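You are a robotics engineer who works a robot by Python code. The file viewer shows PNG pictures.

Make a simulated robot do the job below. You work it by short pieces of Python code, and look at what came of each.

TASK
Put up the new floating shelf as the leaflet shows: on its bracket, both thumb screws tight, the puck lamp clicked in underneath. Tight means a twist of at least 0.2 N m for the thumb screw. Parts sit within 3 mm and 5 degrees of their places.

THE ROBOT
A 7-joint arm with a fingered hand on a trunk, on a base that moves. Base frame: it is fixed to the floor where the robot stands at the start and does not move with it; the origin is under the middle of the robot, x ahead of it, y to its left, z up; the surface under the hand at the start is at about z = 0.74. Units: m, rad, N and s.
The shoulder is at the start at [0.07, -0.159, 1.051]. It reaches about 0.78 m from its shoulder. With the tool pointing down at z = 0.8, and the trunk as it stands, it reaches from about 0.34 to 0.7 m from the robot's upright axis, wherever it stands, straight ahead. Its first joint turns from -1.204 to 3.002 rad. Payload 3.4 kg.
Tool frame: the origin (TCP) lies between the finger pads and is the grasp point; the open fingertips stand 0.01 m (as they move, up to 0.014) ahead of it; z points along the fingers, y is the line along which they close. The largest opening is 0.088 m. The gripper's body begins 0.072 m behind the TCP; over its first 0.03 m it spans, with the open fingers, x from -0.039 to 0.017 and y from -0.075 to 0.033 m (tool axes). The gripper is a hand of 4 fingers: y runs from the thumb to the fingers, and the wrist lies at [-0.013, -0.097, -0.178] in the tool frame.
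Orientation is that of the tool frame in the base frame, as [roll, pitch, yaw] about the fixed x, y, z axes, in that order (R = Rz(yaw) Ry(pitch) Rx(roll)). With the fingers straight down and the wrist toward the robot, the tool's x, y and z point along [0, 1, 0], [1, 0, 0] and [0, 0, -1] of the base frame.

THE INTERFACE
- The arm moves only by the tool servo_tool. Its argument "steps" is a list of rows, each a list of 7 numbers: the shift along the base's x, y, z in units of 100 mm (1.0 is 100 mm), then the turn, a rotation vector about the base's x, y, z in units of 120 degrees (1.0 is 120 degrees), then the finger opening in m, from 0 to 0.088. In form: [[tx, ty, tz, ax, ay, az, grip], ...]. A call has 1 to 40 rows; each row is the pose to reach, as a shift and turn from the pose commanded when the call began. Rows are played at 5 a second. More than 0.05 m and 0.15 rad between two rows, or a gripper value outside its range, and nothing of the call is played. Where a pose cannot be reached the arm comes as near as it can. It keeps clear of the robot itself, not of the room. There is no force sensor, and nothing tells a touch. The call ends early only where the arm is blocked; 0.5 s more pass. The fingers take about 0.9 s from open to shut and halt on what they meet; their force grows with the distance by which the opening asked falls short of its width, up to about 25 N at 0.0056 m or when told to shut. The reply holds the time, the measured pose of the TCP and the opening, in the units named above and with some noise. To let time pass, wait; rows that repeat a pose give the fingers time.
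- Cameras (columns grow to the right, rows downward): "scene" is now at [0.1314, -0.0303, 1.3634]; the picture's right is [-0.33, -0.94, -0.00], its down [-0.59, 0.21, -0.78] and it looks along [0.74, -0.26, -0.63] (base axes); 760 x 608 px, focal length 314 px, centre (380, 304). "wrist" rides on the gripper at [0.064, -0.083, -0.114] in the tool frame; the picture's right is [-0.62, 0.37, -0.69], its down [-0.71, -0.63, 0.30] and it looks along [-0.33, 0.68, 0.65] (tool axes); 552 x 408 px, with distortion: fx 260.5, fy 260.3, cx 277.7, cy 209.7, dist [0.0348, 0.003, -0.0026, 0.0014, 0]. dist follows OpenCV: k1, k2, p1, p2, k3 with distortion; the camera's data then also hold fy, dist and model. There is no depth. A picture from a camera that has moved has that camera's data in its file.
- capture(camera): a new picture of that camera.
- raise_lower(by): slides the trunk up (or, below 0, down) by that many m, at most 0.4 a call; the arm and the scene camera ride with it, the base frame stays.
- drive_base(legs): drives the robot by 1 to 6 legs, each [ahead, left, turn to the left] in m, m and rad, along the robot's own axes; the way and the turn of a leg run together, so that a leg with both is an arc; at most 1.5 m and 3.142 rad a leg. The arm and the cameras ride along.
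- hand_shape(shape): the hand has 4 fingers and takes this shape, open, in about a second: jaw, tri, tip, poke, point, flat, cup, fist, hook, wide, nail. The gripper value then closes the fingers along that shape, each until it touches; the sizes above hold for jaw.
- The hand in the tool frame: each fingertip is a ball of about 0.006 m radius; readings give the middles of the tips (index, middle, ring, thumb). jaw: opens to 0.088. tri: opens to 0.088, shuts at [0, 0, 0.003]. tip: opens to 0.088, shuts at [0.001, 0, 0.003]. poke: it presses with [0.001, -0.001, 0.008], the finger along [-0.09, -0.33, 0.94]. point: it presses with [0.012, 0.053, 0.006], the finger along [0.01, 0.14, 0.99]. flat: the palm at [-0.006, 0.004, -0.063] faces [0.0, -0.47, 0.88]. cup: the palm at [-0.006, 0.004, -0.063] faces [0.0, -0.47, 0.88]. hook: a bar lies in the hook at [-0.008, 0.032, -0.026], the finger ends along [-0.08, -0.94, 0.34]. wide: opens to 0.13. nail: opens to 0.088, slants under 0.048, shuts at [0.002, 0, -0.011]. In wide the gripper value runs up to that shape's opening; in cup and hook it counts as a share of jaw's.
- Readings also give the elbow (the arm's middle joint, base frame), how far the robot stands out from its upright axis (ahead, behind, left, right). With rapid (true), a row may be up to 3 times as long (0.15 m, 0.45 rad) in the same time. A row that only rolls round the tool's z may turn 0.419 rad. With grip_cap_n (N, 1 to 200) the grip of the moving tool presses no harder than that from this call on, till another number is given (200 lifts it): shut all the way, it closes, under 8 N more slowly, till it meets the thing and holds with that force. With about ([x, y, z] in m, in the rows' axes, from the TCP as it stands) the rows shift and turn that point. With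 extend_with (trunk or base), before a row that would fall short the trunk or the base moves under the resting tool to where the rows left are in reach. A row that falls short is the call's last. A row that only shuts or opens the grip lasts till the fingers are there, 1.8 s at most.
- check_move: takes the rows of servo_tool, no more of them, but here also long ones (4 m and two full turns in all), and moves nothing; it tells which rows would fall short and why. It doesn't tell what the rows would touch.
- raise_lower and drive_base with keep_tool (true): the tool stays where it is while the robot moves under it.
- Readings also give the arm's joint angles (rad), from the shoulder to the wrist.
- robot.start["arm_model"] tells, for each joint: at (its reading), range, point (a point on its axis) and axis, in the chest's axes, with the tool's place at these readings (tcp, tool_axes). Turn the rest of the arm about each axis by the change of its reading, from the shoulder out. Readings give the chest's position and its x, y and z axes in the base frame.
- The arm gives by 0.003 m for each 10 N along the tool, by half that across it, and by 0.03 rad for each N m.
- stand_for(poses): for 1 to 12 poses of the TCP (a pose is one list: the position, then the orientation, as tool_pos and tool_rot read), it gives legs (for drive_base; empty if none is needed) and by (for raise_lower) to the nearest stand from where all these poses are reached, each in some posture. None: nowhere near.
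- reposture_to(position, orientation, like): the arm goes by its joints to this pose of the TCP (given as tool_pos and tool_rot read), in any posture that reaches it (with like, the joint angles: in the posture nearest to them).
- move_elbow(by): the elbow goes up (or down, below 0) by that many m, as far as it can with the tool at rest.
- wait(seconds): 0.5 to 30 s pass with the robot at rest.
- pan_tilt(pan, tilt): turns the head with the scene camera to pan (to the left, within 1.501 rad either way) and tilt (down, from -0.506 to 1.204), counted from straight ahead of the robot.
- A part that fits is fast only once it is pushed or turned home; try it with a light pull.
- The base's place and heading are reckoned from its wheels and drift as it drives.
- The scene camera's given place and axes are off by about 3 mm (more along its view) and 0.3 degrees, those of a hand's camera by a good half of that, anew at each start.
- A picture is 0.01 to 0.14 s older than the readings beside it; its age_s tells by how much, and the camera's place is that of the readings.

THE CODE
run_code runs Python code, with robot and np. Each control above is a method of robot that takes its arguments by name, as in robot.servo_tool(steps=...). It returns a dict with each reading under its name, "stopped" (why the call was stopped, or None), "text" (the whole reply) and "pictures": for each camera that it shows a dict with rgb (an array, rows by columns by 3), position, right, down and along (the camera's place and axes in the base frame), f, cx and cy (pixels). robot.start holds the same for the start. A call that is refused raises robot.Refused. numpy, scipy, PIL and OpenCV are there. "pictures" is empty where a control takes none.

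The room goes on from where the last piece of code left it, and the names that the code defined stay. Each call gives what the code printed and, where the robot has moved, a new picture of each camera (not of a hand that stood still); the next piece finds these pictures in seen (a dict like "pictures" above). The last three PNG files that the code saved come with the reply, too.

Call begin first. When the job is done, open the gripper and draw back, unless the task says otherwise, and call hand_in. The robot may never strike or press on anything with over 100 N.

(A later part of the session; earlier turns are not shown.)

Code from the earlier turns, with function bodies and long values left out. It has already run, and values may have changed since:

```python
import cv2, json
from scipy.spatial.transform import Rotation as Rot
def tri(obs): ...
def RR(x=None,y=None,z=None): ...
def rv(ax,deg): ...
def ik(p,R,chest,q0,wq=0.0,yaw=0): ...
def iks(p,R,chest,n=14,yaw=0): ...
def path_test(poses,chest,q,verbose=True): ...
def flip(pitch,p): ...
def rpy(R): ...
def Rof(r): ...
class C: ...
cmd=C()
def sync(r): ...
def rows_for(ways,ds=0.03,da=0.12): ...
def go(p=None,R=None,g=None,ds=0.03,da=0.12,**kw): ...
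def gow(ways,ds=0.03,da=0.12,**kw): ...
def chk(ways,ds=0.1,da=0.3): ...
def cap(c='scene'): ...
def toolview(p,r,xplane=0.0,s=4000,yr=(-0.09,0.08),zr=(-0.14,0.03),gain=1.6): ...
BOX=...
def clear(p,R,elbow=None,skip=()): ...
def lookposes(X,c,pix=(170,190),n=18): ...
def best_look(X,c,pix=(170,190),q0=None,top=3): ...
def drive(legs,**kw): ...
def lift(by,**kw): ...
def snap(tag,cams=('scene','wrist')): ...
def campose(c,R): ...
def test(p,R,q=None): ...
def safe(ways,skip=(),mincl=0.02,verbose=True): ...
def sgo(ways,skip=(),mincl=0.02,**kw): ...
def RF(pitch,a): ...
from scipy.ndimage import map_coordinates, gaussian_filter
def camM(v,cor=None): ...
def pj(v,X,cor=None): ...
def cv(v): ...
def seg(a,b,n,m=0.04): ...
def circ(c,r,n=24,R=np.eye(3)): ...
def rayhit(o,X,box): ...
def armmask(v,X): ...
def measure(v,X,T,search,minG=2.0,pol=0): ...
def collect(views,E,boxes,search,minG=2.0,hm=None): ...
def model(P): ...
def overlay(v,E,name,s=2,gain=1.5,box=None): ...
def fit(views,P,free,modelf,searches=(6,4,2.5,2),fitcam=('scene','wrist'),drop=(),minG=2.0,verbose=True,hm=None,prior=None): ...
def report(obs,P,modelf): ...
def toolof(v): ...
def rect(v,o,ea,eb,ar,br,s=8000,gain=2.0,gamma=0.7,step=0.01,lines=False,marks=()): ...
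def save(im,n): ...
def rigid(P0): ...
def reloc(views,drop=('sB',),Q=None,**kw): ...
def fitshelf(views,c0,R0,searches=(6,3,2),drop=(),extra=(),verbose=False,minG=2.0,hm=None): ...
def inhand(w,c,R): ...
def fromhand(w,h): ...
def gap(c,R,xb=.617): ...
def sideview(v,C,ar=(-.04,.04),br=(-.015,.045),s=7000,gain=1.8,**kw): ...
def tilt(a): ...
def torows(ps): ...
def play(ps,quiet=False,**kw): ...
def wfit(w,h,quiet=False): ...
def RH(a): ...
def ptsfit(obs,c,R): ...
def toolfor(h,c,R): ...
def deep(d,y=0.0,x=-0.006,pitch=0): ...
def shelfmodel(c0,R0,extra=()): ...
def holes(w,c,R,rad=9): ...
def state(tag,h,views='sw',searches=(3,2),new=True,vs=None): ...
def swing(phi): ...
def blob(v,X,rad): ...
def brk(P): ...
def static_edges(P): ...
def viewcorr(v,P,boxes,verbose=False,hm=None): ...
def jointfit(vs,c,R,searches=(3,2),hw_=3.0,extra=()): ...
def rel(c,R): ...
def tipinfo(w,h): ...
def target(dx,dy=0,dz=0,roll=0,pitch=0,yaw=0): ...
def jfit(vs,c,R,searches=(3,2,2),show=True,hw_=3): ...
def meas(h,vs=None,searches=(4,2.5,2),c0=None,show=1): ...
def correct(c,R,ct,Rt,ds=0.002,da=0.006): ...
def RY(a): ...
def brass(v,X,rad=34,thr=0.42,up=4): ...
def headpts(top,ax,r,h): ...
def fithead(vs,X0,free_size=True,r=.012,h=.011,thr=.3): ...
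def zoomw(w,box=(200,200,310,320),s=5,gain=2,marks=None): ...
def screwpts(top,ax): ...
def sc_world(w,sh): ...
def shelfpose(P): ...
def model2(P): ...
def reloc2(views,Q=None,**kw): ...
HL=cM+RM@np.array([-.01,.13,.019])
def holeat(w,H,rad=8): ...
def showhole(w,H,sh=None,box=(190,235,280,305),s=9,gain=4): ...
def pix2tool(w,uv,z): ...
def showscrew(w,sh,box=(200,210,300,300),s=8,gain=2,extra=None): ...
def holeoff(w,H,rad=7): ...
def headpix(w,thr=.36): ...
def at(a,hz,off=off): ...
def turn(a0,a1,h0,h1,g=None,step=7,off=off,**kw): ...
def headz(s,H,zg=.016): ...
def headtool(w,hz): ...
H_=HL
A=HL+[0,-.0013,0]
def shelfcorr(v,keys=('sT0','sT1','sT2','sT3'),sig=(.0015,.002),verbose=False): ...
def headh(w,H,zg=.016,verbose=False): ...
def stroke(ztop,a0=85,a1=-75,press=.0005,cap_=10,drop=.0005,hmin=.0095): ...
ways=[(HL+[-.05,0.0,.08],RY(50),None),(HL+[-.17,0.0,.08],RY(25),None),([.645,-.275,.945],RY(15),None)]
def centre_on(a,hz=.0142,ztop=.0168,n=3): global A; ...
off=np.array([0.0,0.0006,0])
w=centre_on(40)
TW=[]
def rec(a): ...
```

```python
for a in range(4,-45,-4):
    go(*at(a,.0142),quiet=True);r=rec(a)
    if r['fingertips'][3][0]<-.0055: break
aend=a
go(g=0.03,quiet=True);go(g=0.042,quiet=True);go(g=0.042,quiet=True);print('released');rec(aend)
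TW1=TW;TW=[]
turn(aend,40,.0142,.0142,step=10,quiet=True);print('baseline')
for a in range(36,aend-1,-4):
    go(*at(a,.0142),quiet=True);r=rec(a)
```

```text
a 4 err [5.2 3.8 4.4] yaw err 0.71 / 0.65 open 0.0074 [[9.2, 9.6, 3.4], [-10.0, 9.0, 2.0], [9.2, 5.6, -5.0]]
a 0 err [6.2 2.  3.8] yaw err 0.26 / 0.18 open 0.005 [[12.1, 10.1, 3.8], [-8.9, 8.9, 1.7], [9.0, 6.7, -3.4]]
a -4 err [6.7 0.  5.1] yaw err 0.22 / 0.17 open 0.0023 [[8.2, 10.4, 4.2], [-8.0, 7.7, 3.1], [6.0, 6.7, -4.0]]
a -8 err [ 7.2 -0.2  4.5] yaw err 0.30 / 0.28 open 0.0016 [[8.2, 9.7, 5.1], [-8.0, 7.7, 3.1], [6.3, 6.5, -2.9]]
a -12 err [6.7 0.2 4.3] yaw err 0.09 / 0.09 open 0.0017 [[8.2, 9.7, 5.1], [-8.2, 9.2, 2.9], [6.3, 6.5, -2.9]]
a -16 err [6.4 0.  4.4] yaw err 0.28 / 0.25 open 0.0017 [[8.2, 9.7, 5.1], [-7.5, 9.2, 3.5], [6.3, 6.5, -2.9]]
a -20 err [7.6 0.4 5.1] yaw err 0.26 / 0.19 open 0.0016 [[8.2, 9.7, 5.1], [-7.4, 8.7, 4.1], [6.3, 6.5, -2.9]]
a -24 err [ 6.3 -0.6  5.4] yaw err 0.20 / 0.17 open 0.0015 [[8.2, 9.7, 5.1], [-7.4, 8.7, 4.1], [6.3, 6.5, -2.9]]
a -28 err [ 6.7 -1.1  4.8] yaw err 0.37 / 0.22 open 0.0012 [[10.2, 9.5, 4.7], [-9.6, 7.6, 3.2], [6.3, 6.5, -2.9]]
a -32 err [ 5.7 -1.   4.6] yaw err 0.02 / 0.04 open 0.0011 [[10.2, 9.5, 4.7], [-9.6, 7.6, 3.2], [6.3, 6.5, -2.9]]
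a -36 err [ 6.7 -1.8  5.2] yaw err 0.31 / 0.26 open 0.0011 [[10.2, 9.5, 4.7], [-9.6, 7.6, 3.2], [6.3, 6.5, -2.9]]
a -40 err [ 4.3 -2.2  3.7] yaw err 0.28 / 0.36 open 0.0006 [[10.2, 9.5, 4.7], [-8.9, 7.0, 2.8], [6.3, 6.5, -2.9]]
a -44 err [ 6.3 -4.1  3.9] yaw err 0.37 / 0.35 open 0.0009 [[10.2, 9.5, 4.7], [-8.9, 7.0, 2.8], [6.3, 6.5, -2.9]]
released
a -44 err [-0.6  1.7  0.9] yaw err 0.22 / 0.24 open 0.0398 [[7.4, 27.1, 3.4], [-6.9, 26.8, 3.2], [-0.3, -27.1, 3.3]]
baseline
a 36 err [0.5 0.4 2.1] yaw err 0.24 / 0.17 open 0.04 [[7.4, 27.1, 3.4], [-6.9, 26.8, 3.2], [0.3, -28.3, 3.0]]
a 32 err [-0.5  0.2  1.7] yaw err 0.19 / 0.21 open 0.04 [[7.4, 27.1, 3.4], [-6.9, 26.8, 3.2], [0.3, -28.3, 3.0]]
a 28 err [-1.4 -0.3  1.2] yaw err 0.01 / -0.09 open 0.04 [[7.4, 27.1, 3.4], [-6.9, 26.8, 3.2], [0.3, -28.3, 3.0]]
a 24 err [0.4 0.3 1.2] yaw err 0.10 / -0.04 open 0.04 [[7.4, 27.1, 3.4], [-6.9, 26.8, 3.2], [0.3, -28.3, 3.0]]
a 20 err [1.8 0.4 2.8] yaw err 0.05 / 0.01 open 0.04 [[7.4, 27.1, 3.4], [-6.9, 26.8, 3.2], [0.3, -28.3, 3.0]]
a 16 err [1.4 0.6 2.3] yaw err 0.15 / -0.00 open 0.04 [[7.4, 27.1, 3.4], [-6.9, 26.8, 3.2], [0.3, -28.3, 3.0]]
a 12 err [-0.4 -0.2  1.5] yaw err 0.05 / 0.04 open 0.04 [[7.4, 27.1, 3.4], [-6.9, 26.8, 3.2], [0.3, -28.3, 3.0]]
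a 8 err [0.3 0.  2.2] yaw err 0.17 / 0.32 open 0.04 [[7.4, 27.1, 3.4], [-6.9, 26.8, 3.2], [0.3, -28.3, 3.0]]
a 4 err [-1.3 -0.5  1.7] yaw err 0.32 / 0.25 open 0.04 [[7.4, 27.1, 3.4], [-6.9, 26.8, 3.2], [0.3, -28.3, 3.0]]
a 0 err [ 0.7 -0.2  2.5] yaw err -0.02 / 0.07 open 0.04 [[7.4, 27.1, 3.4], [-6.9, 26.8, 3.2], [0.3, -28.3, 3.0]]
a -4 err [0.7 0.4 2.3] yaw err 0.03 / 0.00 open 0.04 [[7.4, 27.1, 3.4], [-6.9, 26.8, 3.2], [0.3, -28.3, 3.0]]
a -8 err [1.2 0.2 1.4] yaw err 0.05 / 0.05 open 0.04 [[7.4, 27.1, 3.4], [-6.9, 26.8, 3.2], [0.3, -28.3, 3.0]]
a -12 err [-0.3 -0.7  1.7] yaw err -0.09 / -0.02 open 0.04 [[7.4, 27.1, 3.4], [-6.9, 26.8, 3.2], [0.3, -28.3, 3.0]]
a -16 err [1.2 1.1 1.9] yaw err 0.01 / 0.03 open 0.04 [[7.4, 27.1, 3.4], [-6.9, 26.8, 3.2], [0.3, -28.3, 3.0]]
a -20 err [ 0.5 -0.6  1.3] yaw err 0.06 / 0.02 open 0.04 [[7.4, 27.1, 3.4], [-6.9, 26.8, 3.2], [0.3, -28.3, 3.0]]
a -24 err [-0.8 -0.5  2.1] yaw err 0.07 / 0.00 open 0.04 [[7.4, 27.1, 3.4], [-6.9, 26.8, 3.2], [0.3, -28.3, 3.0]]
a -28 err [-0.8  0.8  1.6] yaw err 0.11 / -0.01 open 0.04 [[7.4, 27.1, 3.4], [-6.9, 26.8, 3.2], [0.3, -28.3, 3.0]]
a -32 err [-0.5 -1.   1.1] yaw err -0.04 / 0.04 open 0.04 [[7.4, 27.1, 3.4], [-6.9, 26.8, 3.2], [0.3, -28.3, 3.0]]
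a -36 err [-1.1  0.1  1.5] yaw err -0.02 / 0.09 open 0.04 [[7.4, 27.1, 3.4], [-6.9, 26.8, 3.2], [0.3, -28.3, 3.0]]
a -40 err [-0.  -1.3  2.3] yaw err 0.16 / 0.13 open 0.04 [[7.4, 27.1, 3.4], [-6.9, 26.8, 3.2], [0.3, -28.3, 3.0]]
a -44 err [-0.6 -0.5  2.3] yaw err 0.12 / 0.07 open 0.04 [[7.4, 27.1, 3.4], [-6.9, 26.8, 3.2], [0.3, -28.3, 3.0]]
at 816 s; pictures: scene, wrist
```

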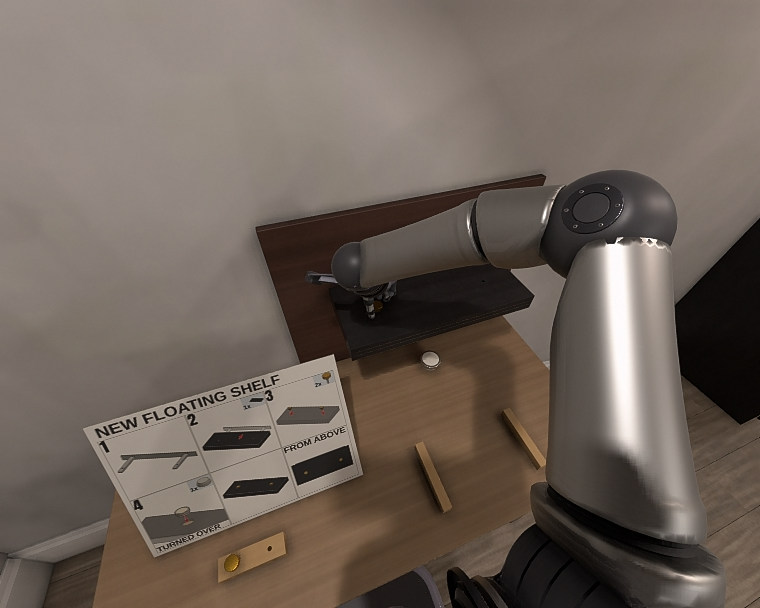

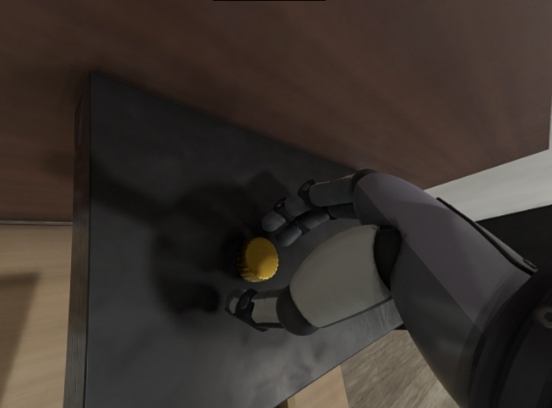

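```python
def unwrap(w,H,ztop=.0168,span=75,shift=(0,0)):
    u=shelfcorr(w);o,_=camM(u);p,Rt=toolof(w);d=o-H;a0=np.degrees(np.arctan2(d[1],d[0]))
    ang=np.arange(0,360,.25);zz=np.arange(ztop+.001,ztop-.012,-.00025);Aa,Z=np.meshgrid(np.radians(ang),zz)
    X=H+np.stack([.012*np.cos(Aa)+shift[0],.012*np.sin(Aa)+shift[1],Z],-1).reshape(-1,3);uv=pj(u,X).astype(np.float32).reshape(*Aa.shape,2)
    im=cv2.remap(w['rgb'],uv[...,0],uv[...,1],cv2.INTER_CUBIC).astype(float);g=im[...,:2].mean(2)
    g=(g-gaussian_filter(g,(0,30)))/(gaussian_filter(g,(0,30))+8)
    vis=np.abs((ang-a0+180)%360-180)<span;g[:,~vis]=0
    return np.clip(128+g*500,0,255).astype(np.uint8)
rows=[]
for a,v in TW1[:12]:
    im=unwrap(v,HL);cv2.putText(im,str(a),(365,20),0,.6,255,1);rows.append(im[:,360:1100])
im=np.vstack(rows);im=cv2.resize(im,None,fx=2,fy=1.6);save(im,'a.png')
rows=[]
for a,v in TW[:12]:
    im=unwrap(v,HL);cv2.putText(im,str(a),(365,20),0,.6,255,1);rows.append(im[:,360:1100])
im=np.vstack(rows);im=cv2.resize(im,None,fx=2,fy=1.6);save(im,'b.png')
```

```text
at 816 s; pictures: a.png, b.png
```

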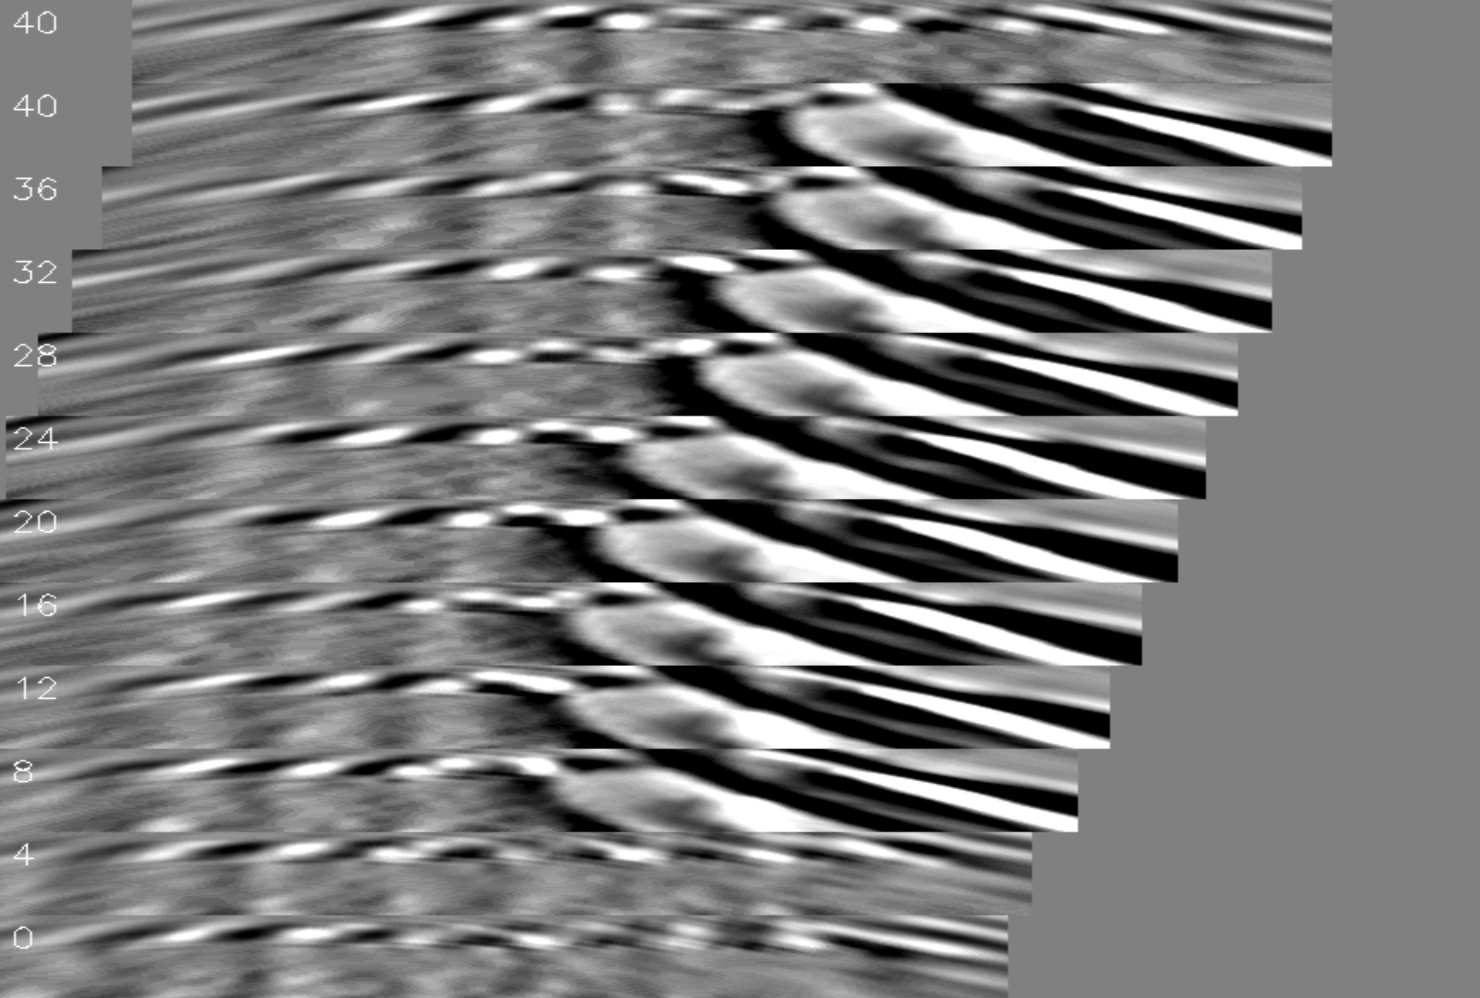

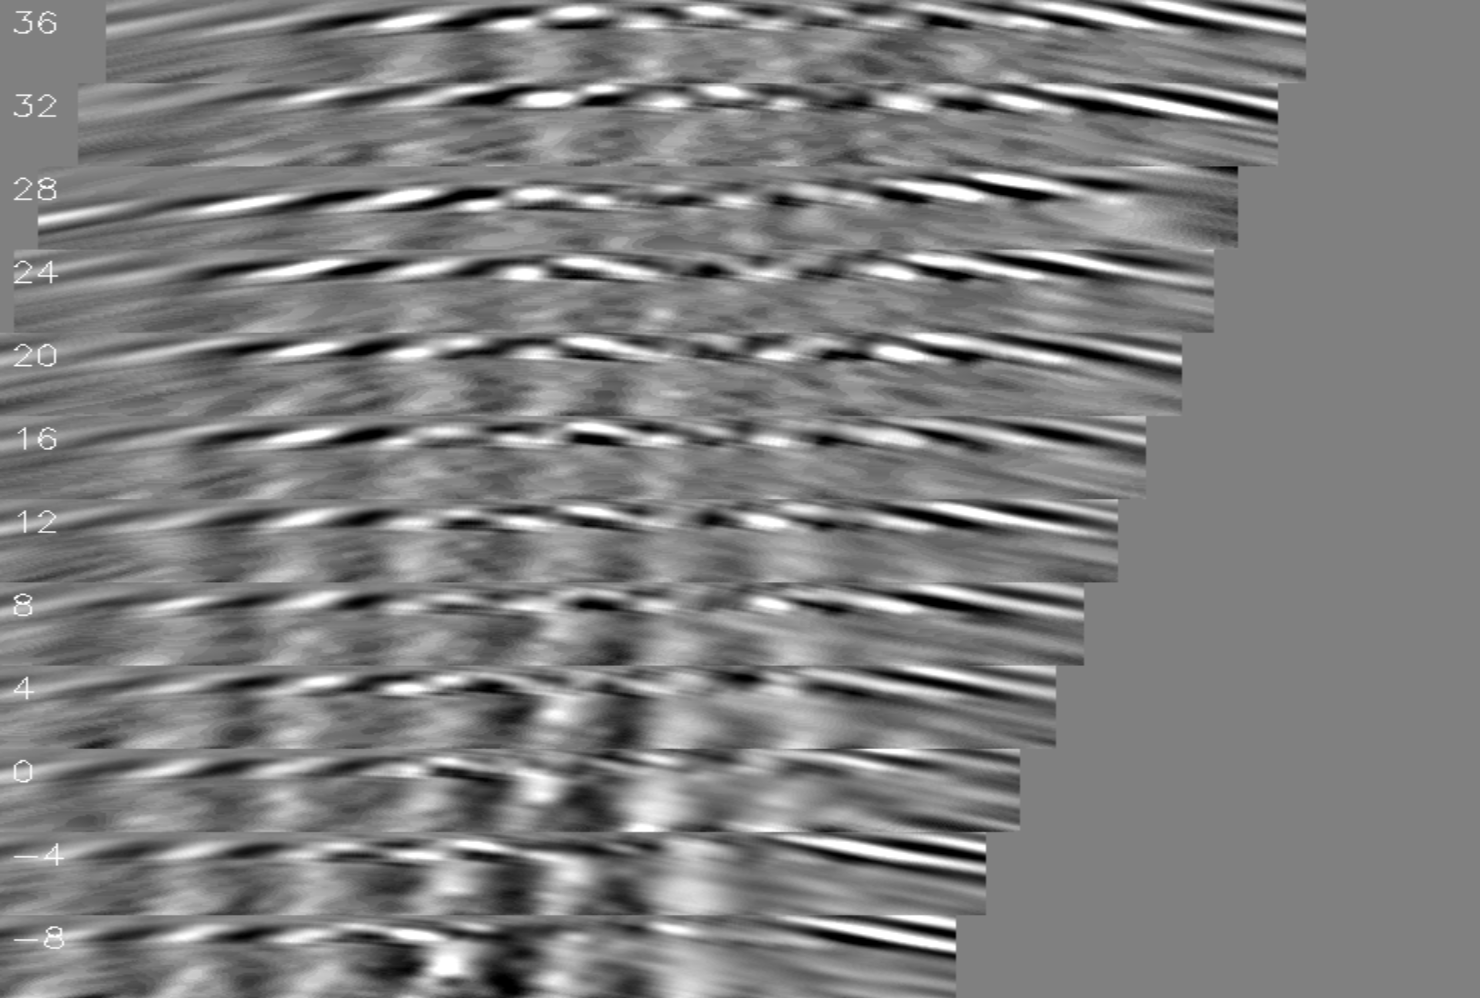

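```python
def knurl(w,H,span=40):
    g=unwrap(w,H,span=span).astype(float)-128;pr=g[16:44].mean(0);ang=np.radians(np.arange(0,360,.25));z=(pr*np.exp(-24j*ang)).sum()
    return round(float(-np.degrees(np.angle(z))/24%15),1),round(float(abs(z)/(4*2*span)),1)
print([(a,knurl(v,HL)) for a,v in TW]);print([(a,knurl(v,HL)) for a,v in TW1[:3]])
def rec(a):
    w=snap('tw',('wrist',));p,Rt=toolof(w);r=w['r'];TW.append((a,w))
    print('a',a,'err',((p-cmd.p)*1000).round(1),'yaw err %.2f'%(np.degrees(Rot.from_matrix(Rt@cmd.R.T).as_rotvec())[2]),'open',r['opening'],'knurl',knurl(w,H_,25),[(np.array(r['fingertips'][i])*1000).round(1).tolist() for i in(0,1,3)])
    return r
def tighten(a0,a1,hz=.0105,step=4):
    go(g=0.03,quiet=True);go(g=0.0,grip_cap_n=200,quiet=True);go(g=0.0,quiet=True);rec(a0)
    for a in range(a0-step,a1-1,-step):
        go(*at(a,hz),quiet=True);r=rec(a);t=r['fingertips'][3]
        if abs(t[0])>.005 or t[1]>-.010: print('grip gives');break
    go(g=0.03,quiet=True);go(g=0.042,quiet=True);go(g=0.042,quiet=True);rec(a);return a
turn(aend,20,.0142,.0142,step=10,quiet=True);TW=[]
w=centre_on(20,hz=.0105);rec(20)
aend=tighten(20,-40)
```

```text
[(36, (6.0, 7.0)), (32, (8.6, 6.3)), (28, (1.6, 10.9)), (24, (6.1, 6.4)), (20, (8.4, 9.0)), (16, (7.1, 8.6)), (12, (7.7, 14.5)), (8, (8.4, 14.5)), (4, (9.3, 16.8)), (0, (6.6, 21.0)), (-4, (10.1, 22.7)), (-8, (10.0, 23.2)), (-12, (10.8, 22.3)), (-16, (13.1, 25.7)), (-20, (10.5, 28.1)), (-24, (12.8, 31.5)), (-28, (10.5, 33.8)), (-32, (9.0, 34.5)), (-36, (13.7, 21.3)), (-40, (9.7, 33.1)), (-44, (9.5, 28.9))]
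[(40, (5.4, 12.1)), (40, (0.2, 8.3)), (36, (14.9, 2.8))]
tool z 0.0117 head in tool [2.3 0.4]
tool z 0.0112 head in tool [0.3 1.1]
a 20 err [-0.2 -0.6  1.3] yaw err 0.07 open 0.04 knurl (7.9, 15.7) [[8.5, 26.3, 3.3], [-7.5, 25.5, 3.0], [0.0, -26.2, 3.2]]
a 20 err [0.4 0.3 1.1] yaw err 0.02 open 0.0171 knurl (8.1, 15.0) [[7.4, 13.9, 2.9], [-9.1, 15.5, 2.5], [-0.2, -13.5, 2.0]]
a 16 err [-0.5  0.3  0.7] yaw err 0.25 open 0.016 knurl (7.3, 16.1) [[9.6, 13.6, 2.7], [-7.6, 16.1, 2.9], [-0.9, -13.8, 2.2]]
a 12 err [-0.   0.9 -0.8] yaw err 0.42 open 0.0152 knurl (6.2, 13.7) [[8.9, 11.4, 3.3], [-7.6, 16.1, 2.9], [-0.8, -14.5, 1.8]]
a 8 err [0.7 1.3 0.7] yaw err 0.39 open 0.0153 knurl (4.1, 5.1) [[7.0, 12.5, 3.3], [-7.9, 15.7, 3.6], [-2.0, -13.8, 2.1]]
a 4 err [0.3 1.5 0. ] yaw err 0.85 open 0.0154 knurl (13.1, 2.2) [[7.5, 12.6, 3.8], [-7.9, 15.7, 3.6], [-2.0, -13.8, 2.1]]
a 0 err [5.1 1.7 0.2] yaw err 0.40 open 0.0145 knurl (3.5, 11.8) [[4.4, 8.3, 1.0], [-9.1, 9.8, 2.0], [11.7, 8.8, -9.4]]
grip gives
a 0 err [1.1 0.1 2.8] yaw err 0.27 open 0.0413 knurl (1.2, 31.9) [[8.4, 26.7, 3.3], [-6.9, 27.7, 3.0], [-0.4, -28.2, 3.0]]
at 835 s; pictures: scene, wrist
```

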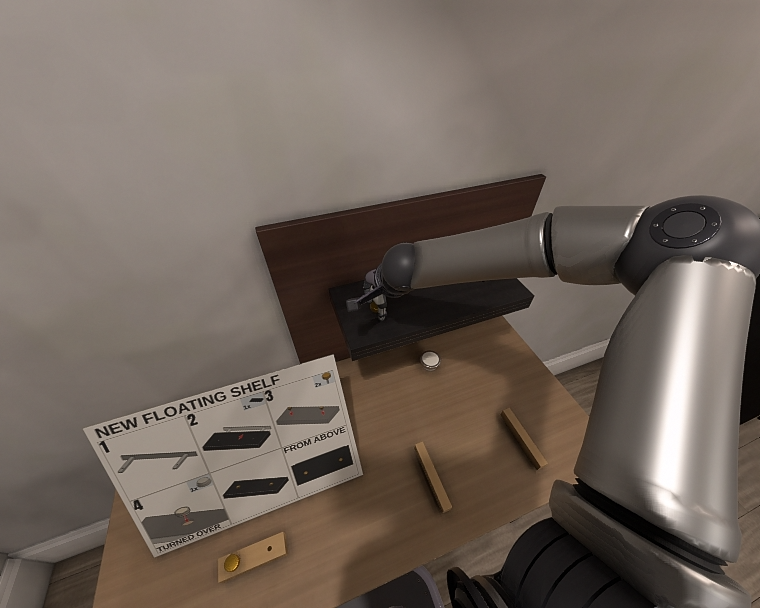

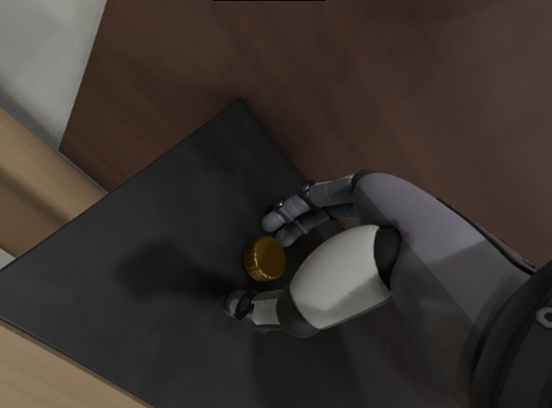

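```python
none_=(np.array([0,0,.3]),np.array([0,0,-1.]))
save(np.vstack([np.hstack([showscrew(v,none_,gain=2.5,box=(220,205,320,315),s=4) for a_,v in (TW+TW[-1:]*8)[k:k+4]]) for k in (0,4)]),'a.png')
```

```text
at 835 s; pictures: a.png
```

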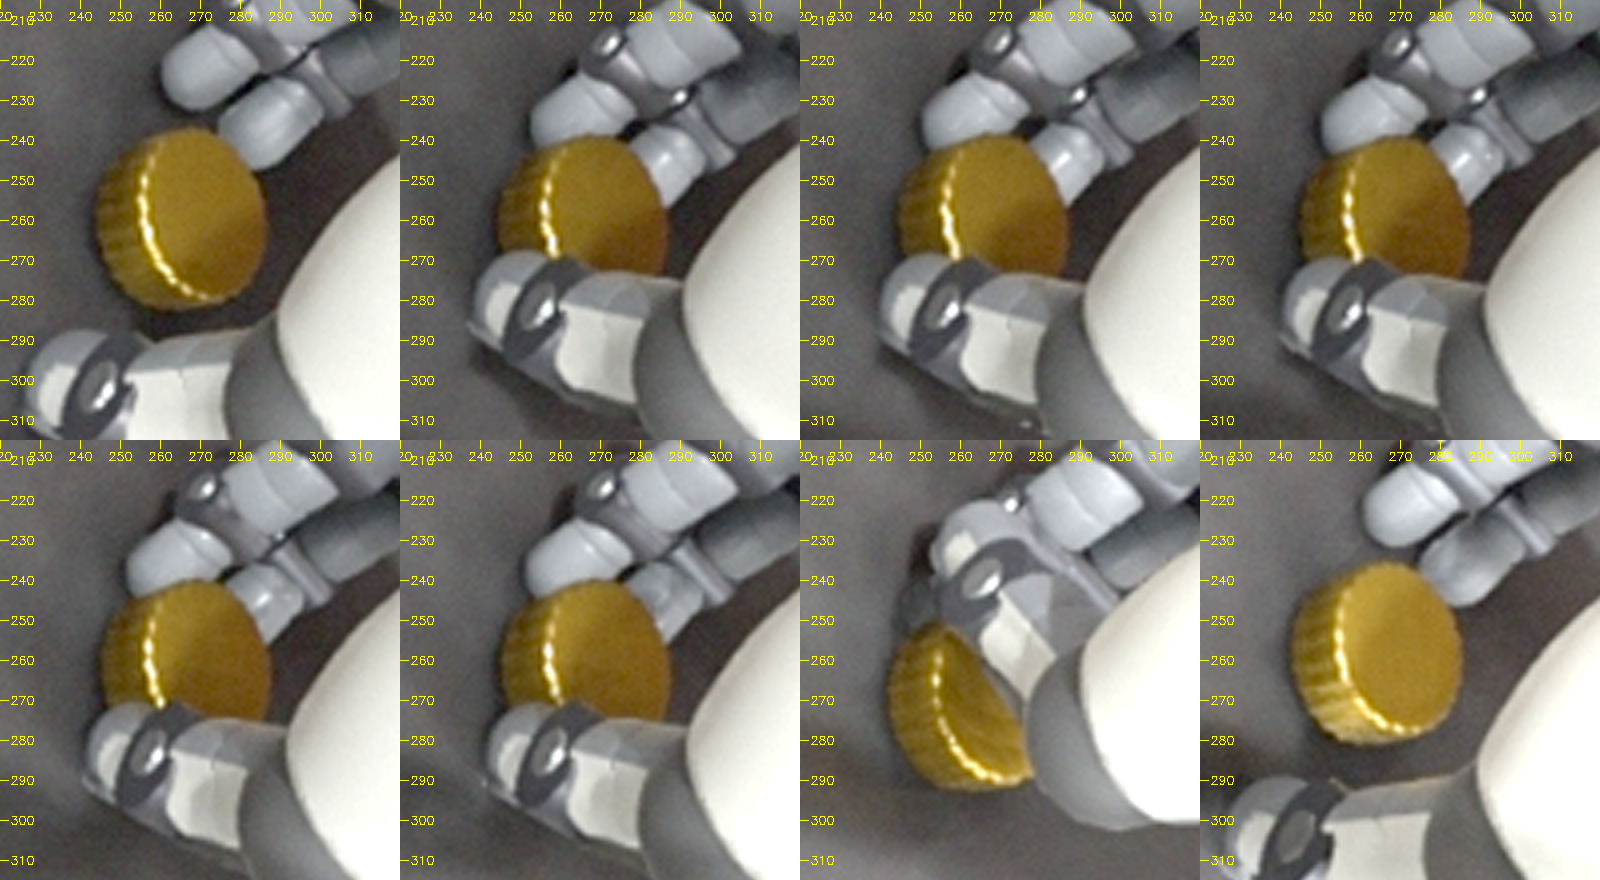

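```python
def short(a0=10,n=(4,8,11,14),hz=.0112):
    go(*at(a0+4,hz),g=.04,quiet=True);go(*at(a0,hz),quiet=True);w=snap('k',('wrist',));k0=knurl(w,H_);y0=np.degrees(Rot.from_matrix(toolof(w)[1]@cmd.R.T).as_rotvec())[2]
    go(g=0.03,quiet=True);go(g=0.0,grip_cap_n=200,quiet=True);go(g=0.0,quiet=True);out=[]
    for d in n:
        go(*at(a0-d,hz),quiet=True);w=snap('k',('wrist',));t=w['r']['fingertips'][3]
        out.append((round(float(np.degrees(Rot.from_matrix(toolof(w)[1]@cmd.R.T).as_rotvec())[2]),2),t[0]))
        if abs(t[0])>.004 or t[1]>-.010: break
    go(g=0.03,quiet=True);go(g=0.04,quiet=True);go(g=0.04,quiet=True);w=snap('k',('wrist',));y1=np.degrees(Rot.from_matrix(toolof(w)[1]@cmd.R.T).as_rotvec())[2]
    print('free %.2f'%y0,'knurl before',k0,'lag,thumb x',out,'released %.2f'%y1)
for i in range(3): short()
go(*at(14,.0112),quiet=True);go(*at(10,.0112),quiet=True);w=snap('k',('wrist',));print(knurl(w,HL),headh(w,HL))
```

```text
free 0.26 knurl before (4.2, 20.3) lag,thumb x [(0.33, -0.0004), (0.43, -0.0021), (0.49, -0.001), (0.33, -0.0001)] released 0.10
free 0.09 knurl before (3.9, 18.5) lag,thumb x [(0.19, -0.0001), (0.5, -0.0005), (0.47, -0.0003), (0.62, -0.0005)] released 0.21
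free 0.12 knurl before (3.4, 20.7) lag,thumb x [(0.43, -0.0015), (0.38, -0.0021), (0.54, -0.002), (0.59, -0.0022)] released -0.00
(3.1, 20.1) [ 0.0165 -0.0001]
at 879 s; pictures: scene, wrist
```

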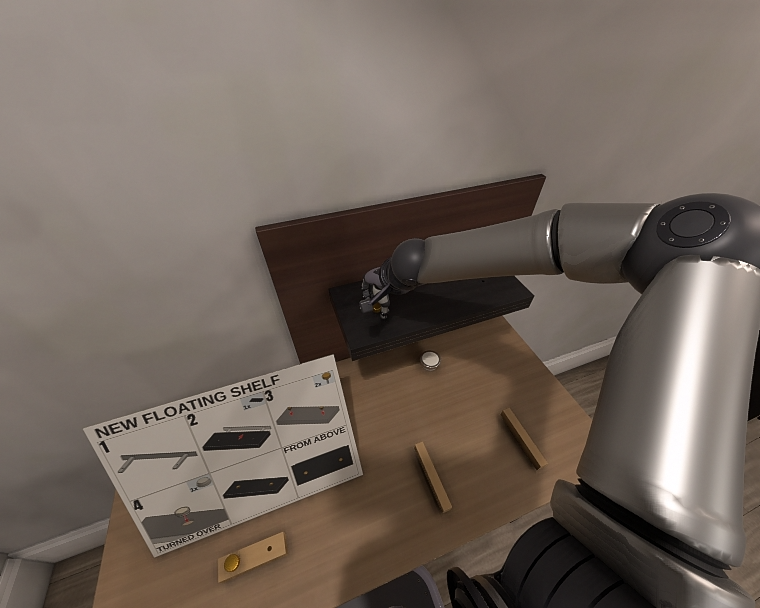

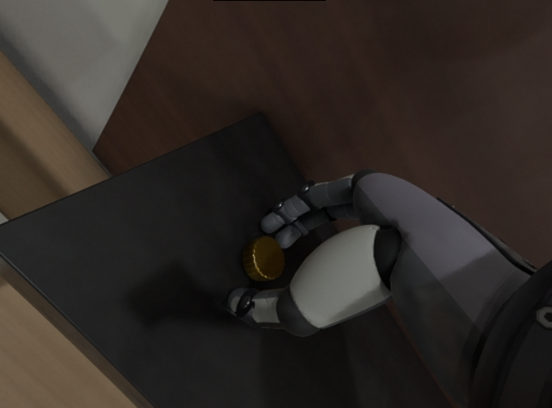

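```python
import inspect
print(cmd.p,cmd.g,A,H_,off)
r=go(cmd.p+[0,0,.03],ds=.006,quiet=True)
r=go(cmd.p+[0,0,.045],ds=.015)
s,w=snap('l1')
print(BOX)
```

```text
[ 0.8126 -0.2664  1.0402] 0.04 [ 0.8132 -0.2663  1.029 ] [ 0.8149 -0.2676  1.029 ] [0.     0.0006 0.    ]
t 881.2 pos [0.812, -0.2673, 1.1153] err mm [-0.6 -0.9  0.1] deg [ 0.08 -0.14  0.1 ] open 0.0383 q [2.52, 0.757, 0.565, 1.805, -1.393, -0.681, 0.686]
{'table': ([0.4, -0.74, 0.7], [0.93, 0.37, 0.74]), 'shelf': ([0.735, -0.61, 0.99], [0.92, -0.18, 1.03]), 'panel': ([0.912, -0.75, 0.74], [1.2, 0.8, 2]), 'leaf': ([0.595, -0.158, 0.74], [0.77, 0.28, 0.86]), 'lamp': ([0.787, -0.45, 0.74], [0.846, -0.39, 0.765]), 'block': ([0.5, 0.02, 0.74], [0.545, 0.15, 0.79]), 'batL': ([0.47, -0.31, 0.74], [0.62, -0.28, 0.765]), 'batR': ([0.47, -0.555, 0.74], [0.62, -0.525, 0.765]), 'leaf2': ([0.63, -0.158, 0.86], [0.77, 0.28, 1.03])}
at 882 s; pictures: scene, wrist
```

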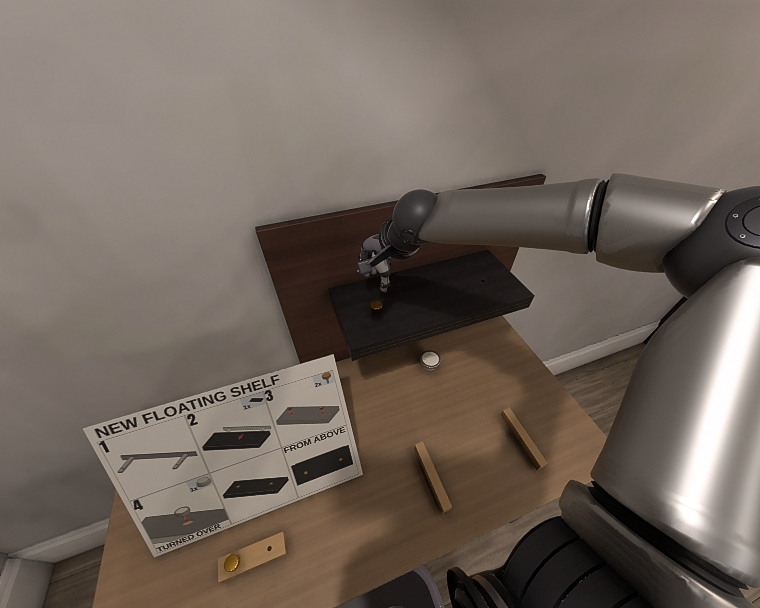

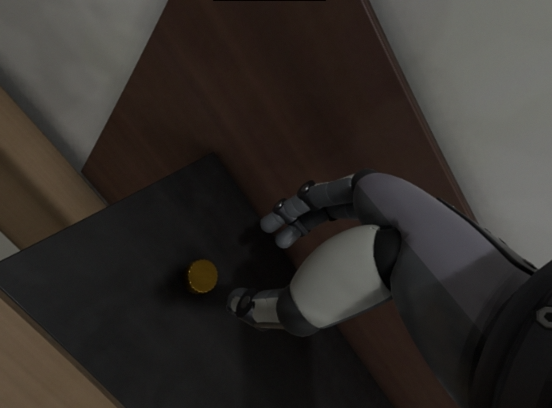

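```python
r=drive([[-0.213,0,0],[0,0.121,0]])
print(r['robot x, y, heading'],r['chest position'])
q=test(np.array([.50,.05,1.10]),RY(10))
ways=[(np.array([.50,.08,1.10]),RY(10),.044)]
print(safe(ways))
```

```text
stopped: None | time=884.9 | tool_pos=[0.5957, -0.1504, 1.1158] | tool_rot=[3.139, -0.001, 1.745] | opening=0.0383 | joint angles=[2.52, 0.757, 0.565, 1.805, -1.393, -0.681, 0.686] | elbow=[0.2563, -0.3196, 1.3736] | robot x, y, heading=[0.0357, 0.0217, 0.006] | trunk travel left (down, up)=[-0.837, 0.003]
[0.0357, 0.0217, 0.006] [0.0409, 0.0164, 1.2138]
test [0.5  0.05 1.1 ] [ 2.2   0.5   1.15  2.06 -1.8  -1.1   1.47] e0.000 m0.45 (0.094, 'leaf2')
safe? True (0.067, 'leaf2') margin 0.49 e 0.000 [ 2.18  0.4   1.18  2.   -1.78 -1.12  1.51] 
True
at 885 s; pictures: scene, wrist
```

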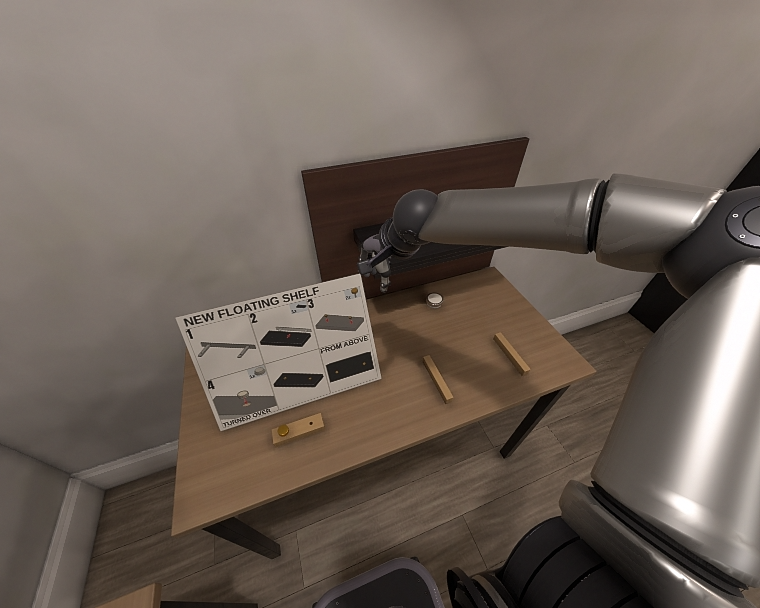

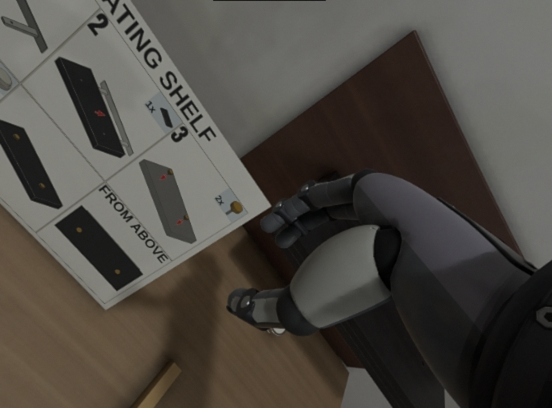

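```python
r=sgo([(np.array([.50,.10,1.10]),RY(10),.044)])
r=lift(-0.14)
r=sgo([(np.array([.50,.10,.88]),RY(10),.044)])
s,w1=snap('s2a')
r=sgo([(np.array([.52,.115,.83]),RY(10),.044)],mincl=.01)
s2,w2=snap('s2b')
print(cmd.last['chest position'])
```

```text
safe? True (0.067, 'leaf2') margin 0.52 e 0.000 [ 2.17  0.33  1.19  1.95 -1.77 -1.12  1.53] 
t 887.2 pos [0.4987, 0.1004, 1.1017] err mm [-1.3  0.4  1.7] deg [-0.05 -0.04 -0.08] open 0.0423 q [2.539, 0.106, 0.846, 1.957, -1.492, -0.726, 1.566]
stopped: None | time=889.3 | tool_pos=[0.4983, 0.1001, 0.961] | tool_rot=[3.139, -0.001, 1.744] | opening=0.0423 | joint angles=[2.527, 0.112, 0.853, 1.958, -1.513, -0.733, 1.578] | elbow=[0.288, -0.1472, 1.2949] | robot x, y, heading=[0.0357, 0.0217, 0.006] | trunk travel left (down, up)=[-0.697, 0.143]
safe? True (0.037, 'leaf') margin 0.53 e 0.000 [ 2.04  0.27  1.06  1.98 -2.01 -1.04  1.72] 
t 891.0 pos [0.4991, 0.0993, 0.8796] err mm [-0.9 -0.7 -0.4] deg [-0.03 -0.16 -0.02] open 0.0423 q [2.4, -0.01, 0.738, 1.979, -1.82, -0.642, 1.906]
safe? False (0.007, 'leaf') margin 0.59 e 0.000 [ 1.91  0.19  1.01  1.84 -2.1  -1.    1.74] 
Traceback (most recent call last):
  File "code94", line 5, in <module>
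    r=sgo([(np.array([.52,.115,.83]),RY(10),.044)],mincl=.01)
  File "code15", line 12, in sgo
    if not safe(ways,skip,mincl): raise RuntimeError('unsafe')
                                  ^^^^^^^^^^^^^^^^^^^^^^^^^^^^
RuntimeError: unsafe
at 892 s; pictures: scene, wrist
```

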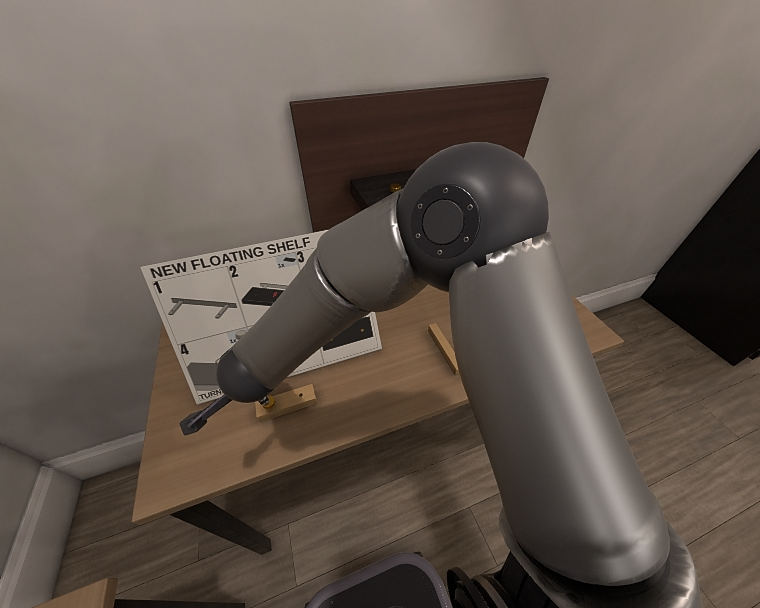

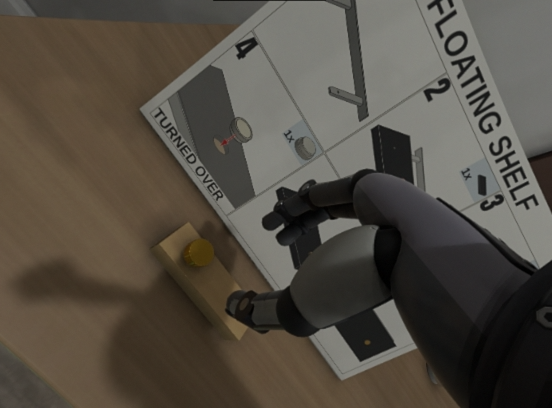

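```python
X0=fithead([w1],np.array([.527,.115,.779]),free_size=False,thr=.36)
r=sgo([(np.array([.505,.115,.83]),RY(10),.044)],mincl=.01)
s2,w2=snap('s2b')
X1=fithead([w1,w2],X0[:3],free_size=False,thr=.36)
# leaflet bottom corners from both views
for v in (w1,w2): print(pj(v,np.array([[.595,.275,.739],[.595,-.155,.739]])))
```

```text
[ 0.5265  0.1117  0.7857 -0.0027  0.0012  0.012   0.011 ] med 0.17
safe? True (0.022, 'leaf') margin 0.57 e 0.000 [ 1.92  0.19  1.02  1.89 -2.12 -1.03  1.78] 
t 892.5 pos [0.5048, 0.1163, 0.8282] err mm [-0.2  1.3 -1.8] deg [-0.06  0.02 -0.08] open 0.0423 q [2.25, -0.106, 0.698, 1.89, -1.965, -0.651, 2.044]
[ 0.5271  0.1113  0.7834 -0.0103  0.0058  0.012   0.011 ] med 0.44
[[128.4112  99.6351]
 [333.9475 379.3403]]
[[152.5927  82.6301]
 [372.9726 396.1521]]
at 893 s; pictures: scene, wrist
```

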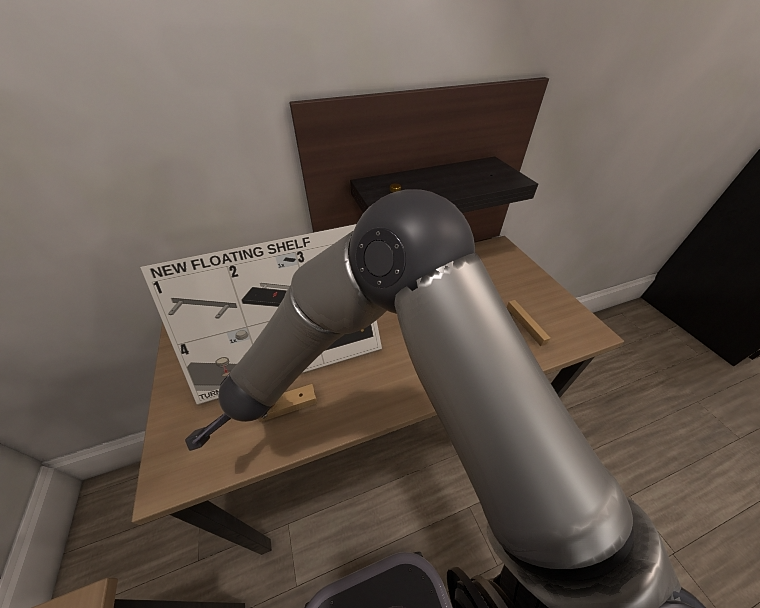

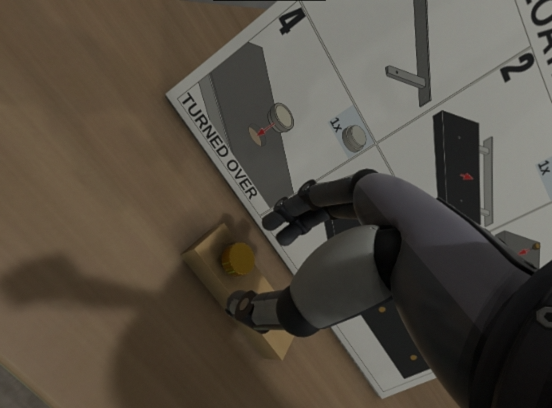

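```python
def crop(v,c,half=30,s=10,marks=None,gain=1.6):
    a=(np.clip(v['rgb']/255.*gain,0,1)**.8*255).astype(np.uint8);x0,y0=int(c[0]-half),int(c[1]-half)
    im=cv2.warpAffine(a,np.array([[s,0,-x0*s],[0,s,-y0*s]],float),(2*half*s,2*half*s),flags=cv2.INTER_CUBIC)
    for m,col in (marks or []):
        for u,vv in np.atleast_2d(m): cv2.circle(im,(int(round((u-x0)*s)),int(round((vv-y0)*s))),2,col,-1)
    for u in range(-(-x0//10)*10,x0+2*half,10): cv2.putText(im,str(u),((u-x0)*s-12,14),0,.4,(255,255,0))
    for vv in range(-(-y0//10)*10,y0+2*half,10): cv2.putText(im,str(vv),(2,(vv-y0)*s+4),0,.4,(255,255,0))
    return im
ims=[]
for v in (w1,w2):
    ims.append(crop(v,pj(v,X1[None,:3])[0],marks=[(pj(v,headpts(X1[:3],np.array([0,0,1.]),.012,.011))[::2],(0,255,0)),(brass(v,X1[:3]-[0,0,.005],thr=.36),(255,0,0))]))
from PIL import Image
Image.fromarray(np.hstack(ims)).save('a.png')
```

```text
at 893 s; pictures: a.png
```

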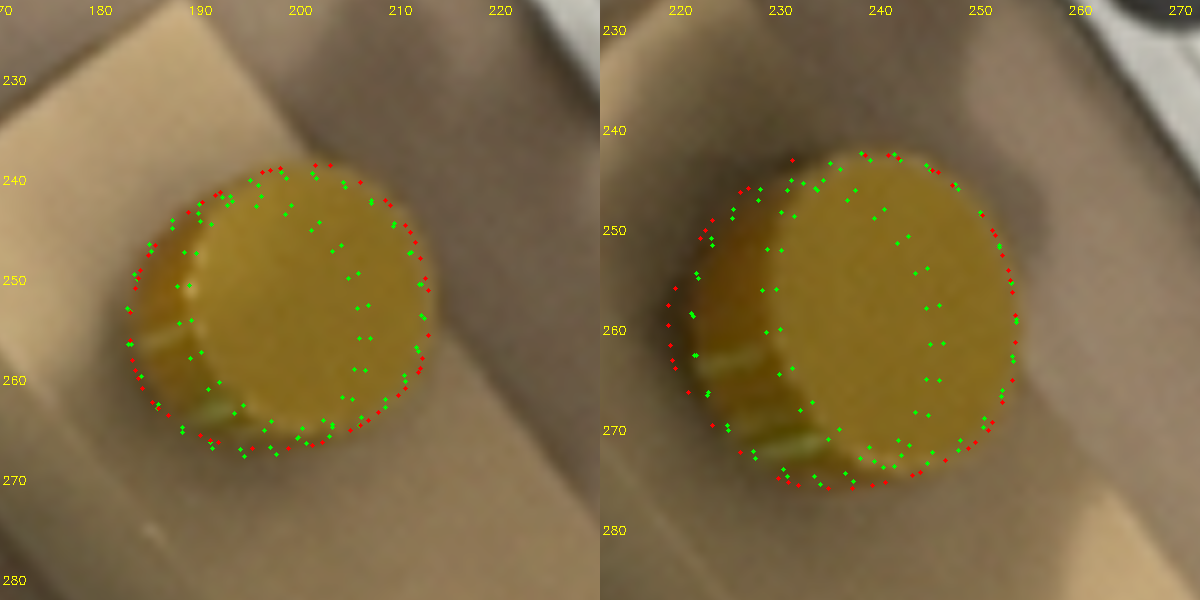

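```python
r=sgo([(np.array([.49,.15,.83]),RY(-15),.044)],mincl=.01)
w3=snap('s2c',('wrist',))
r=sgo([(np.array([.495,.075,.82]),RY(35),.044)],mincl=.01)
w4=snap('s2d',('wrist',))
X2=fithead([w1,w2,w3,w4],X1[:3],free_size=False,thr=.33)
X3=fithead([w1,w2,w3,w4],X1[:3],free_size=True,thr=.33)
ims=[]
for v in (w3,w4):
    ims.append(crop(v,pj(v,X2[None,:3])[0],marks=[(pj(v,headpts(X2[:3],np.array([0,0,1.]),.012,.011))[::2],(0,255,0)),(brass(v,X2[:3]-[0,0,.005],thr=.33),(255,0,0))]))
save(np.hstack(ims),'a.png')
```

```text
safe? True (0.023, 'block') margin 0.36 e 0.000 [ 1.86 -0.05  1.1   1.71 -1.94 -1.35  2.12] 
t 894.4 pos [0.4909, 0.1519, 0.8278] err mm [ 0.9  1.9 -2.2] deg [0.06 0.02 0.  ] open 0.0423 q [2.14, -0.237, 0.866, 1.709, -1.676, -1.04, 2.203]
safe? True (0.013, 'block') margin 0.49 e 0.000 [ 1.84  0.49  1.03  2.02 -2.22 -0.77  1.28] 
t 897.0 pos [0.4937, 0.0753, 0.8194] err mm [-1.3  0.3 -0.6] deg [ 0.07  0.   -0.15] open 0.0423 q [2.199, 0.164, 0.632, 2.018, -2.37, -0.429, 1.82]
[ 0.5294  0.1101  0.7782 -0.1167  0.0164  0.012   0.011 ] med 0.32
[ 0.5302  0.1099  0.7788 -0.0093  0.0055  0.012   0.0128] med 0.28
at 897 s; pictures: scene, wrist, a.png
```

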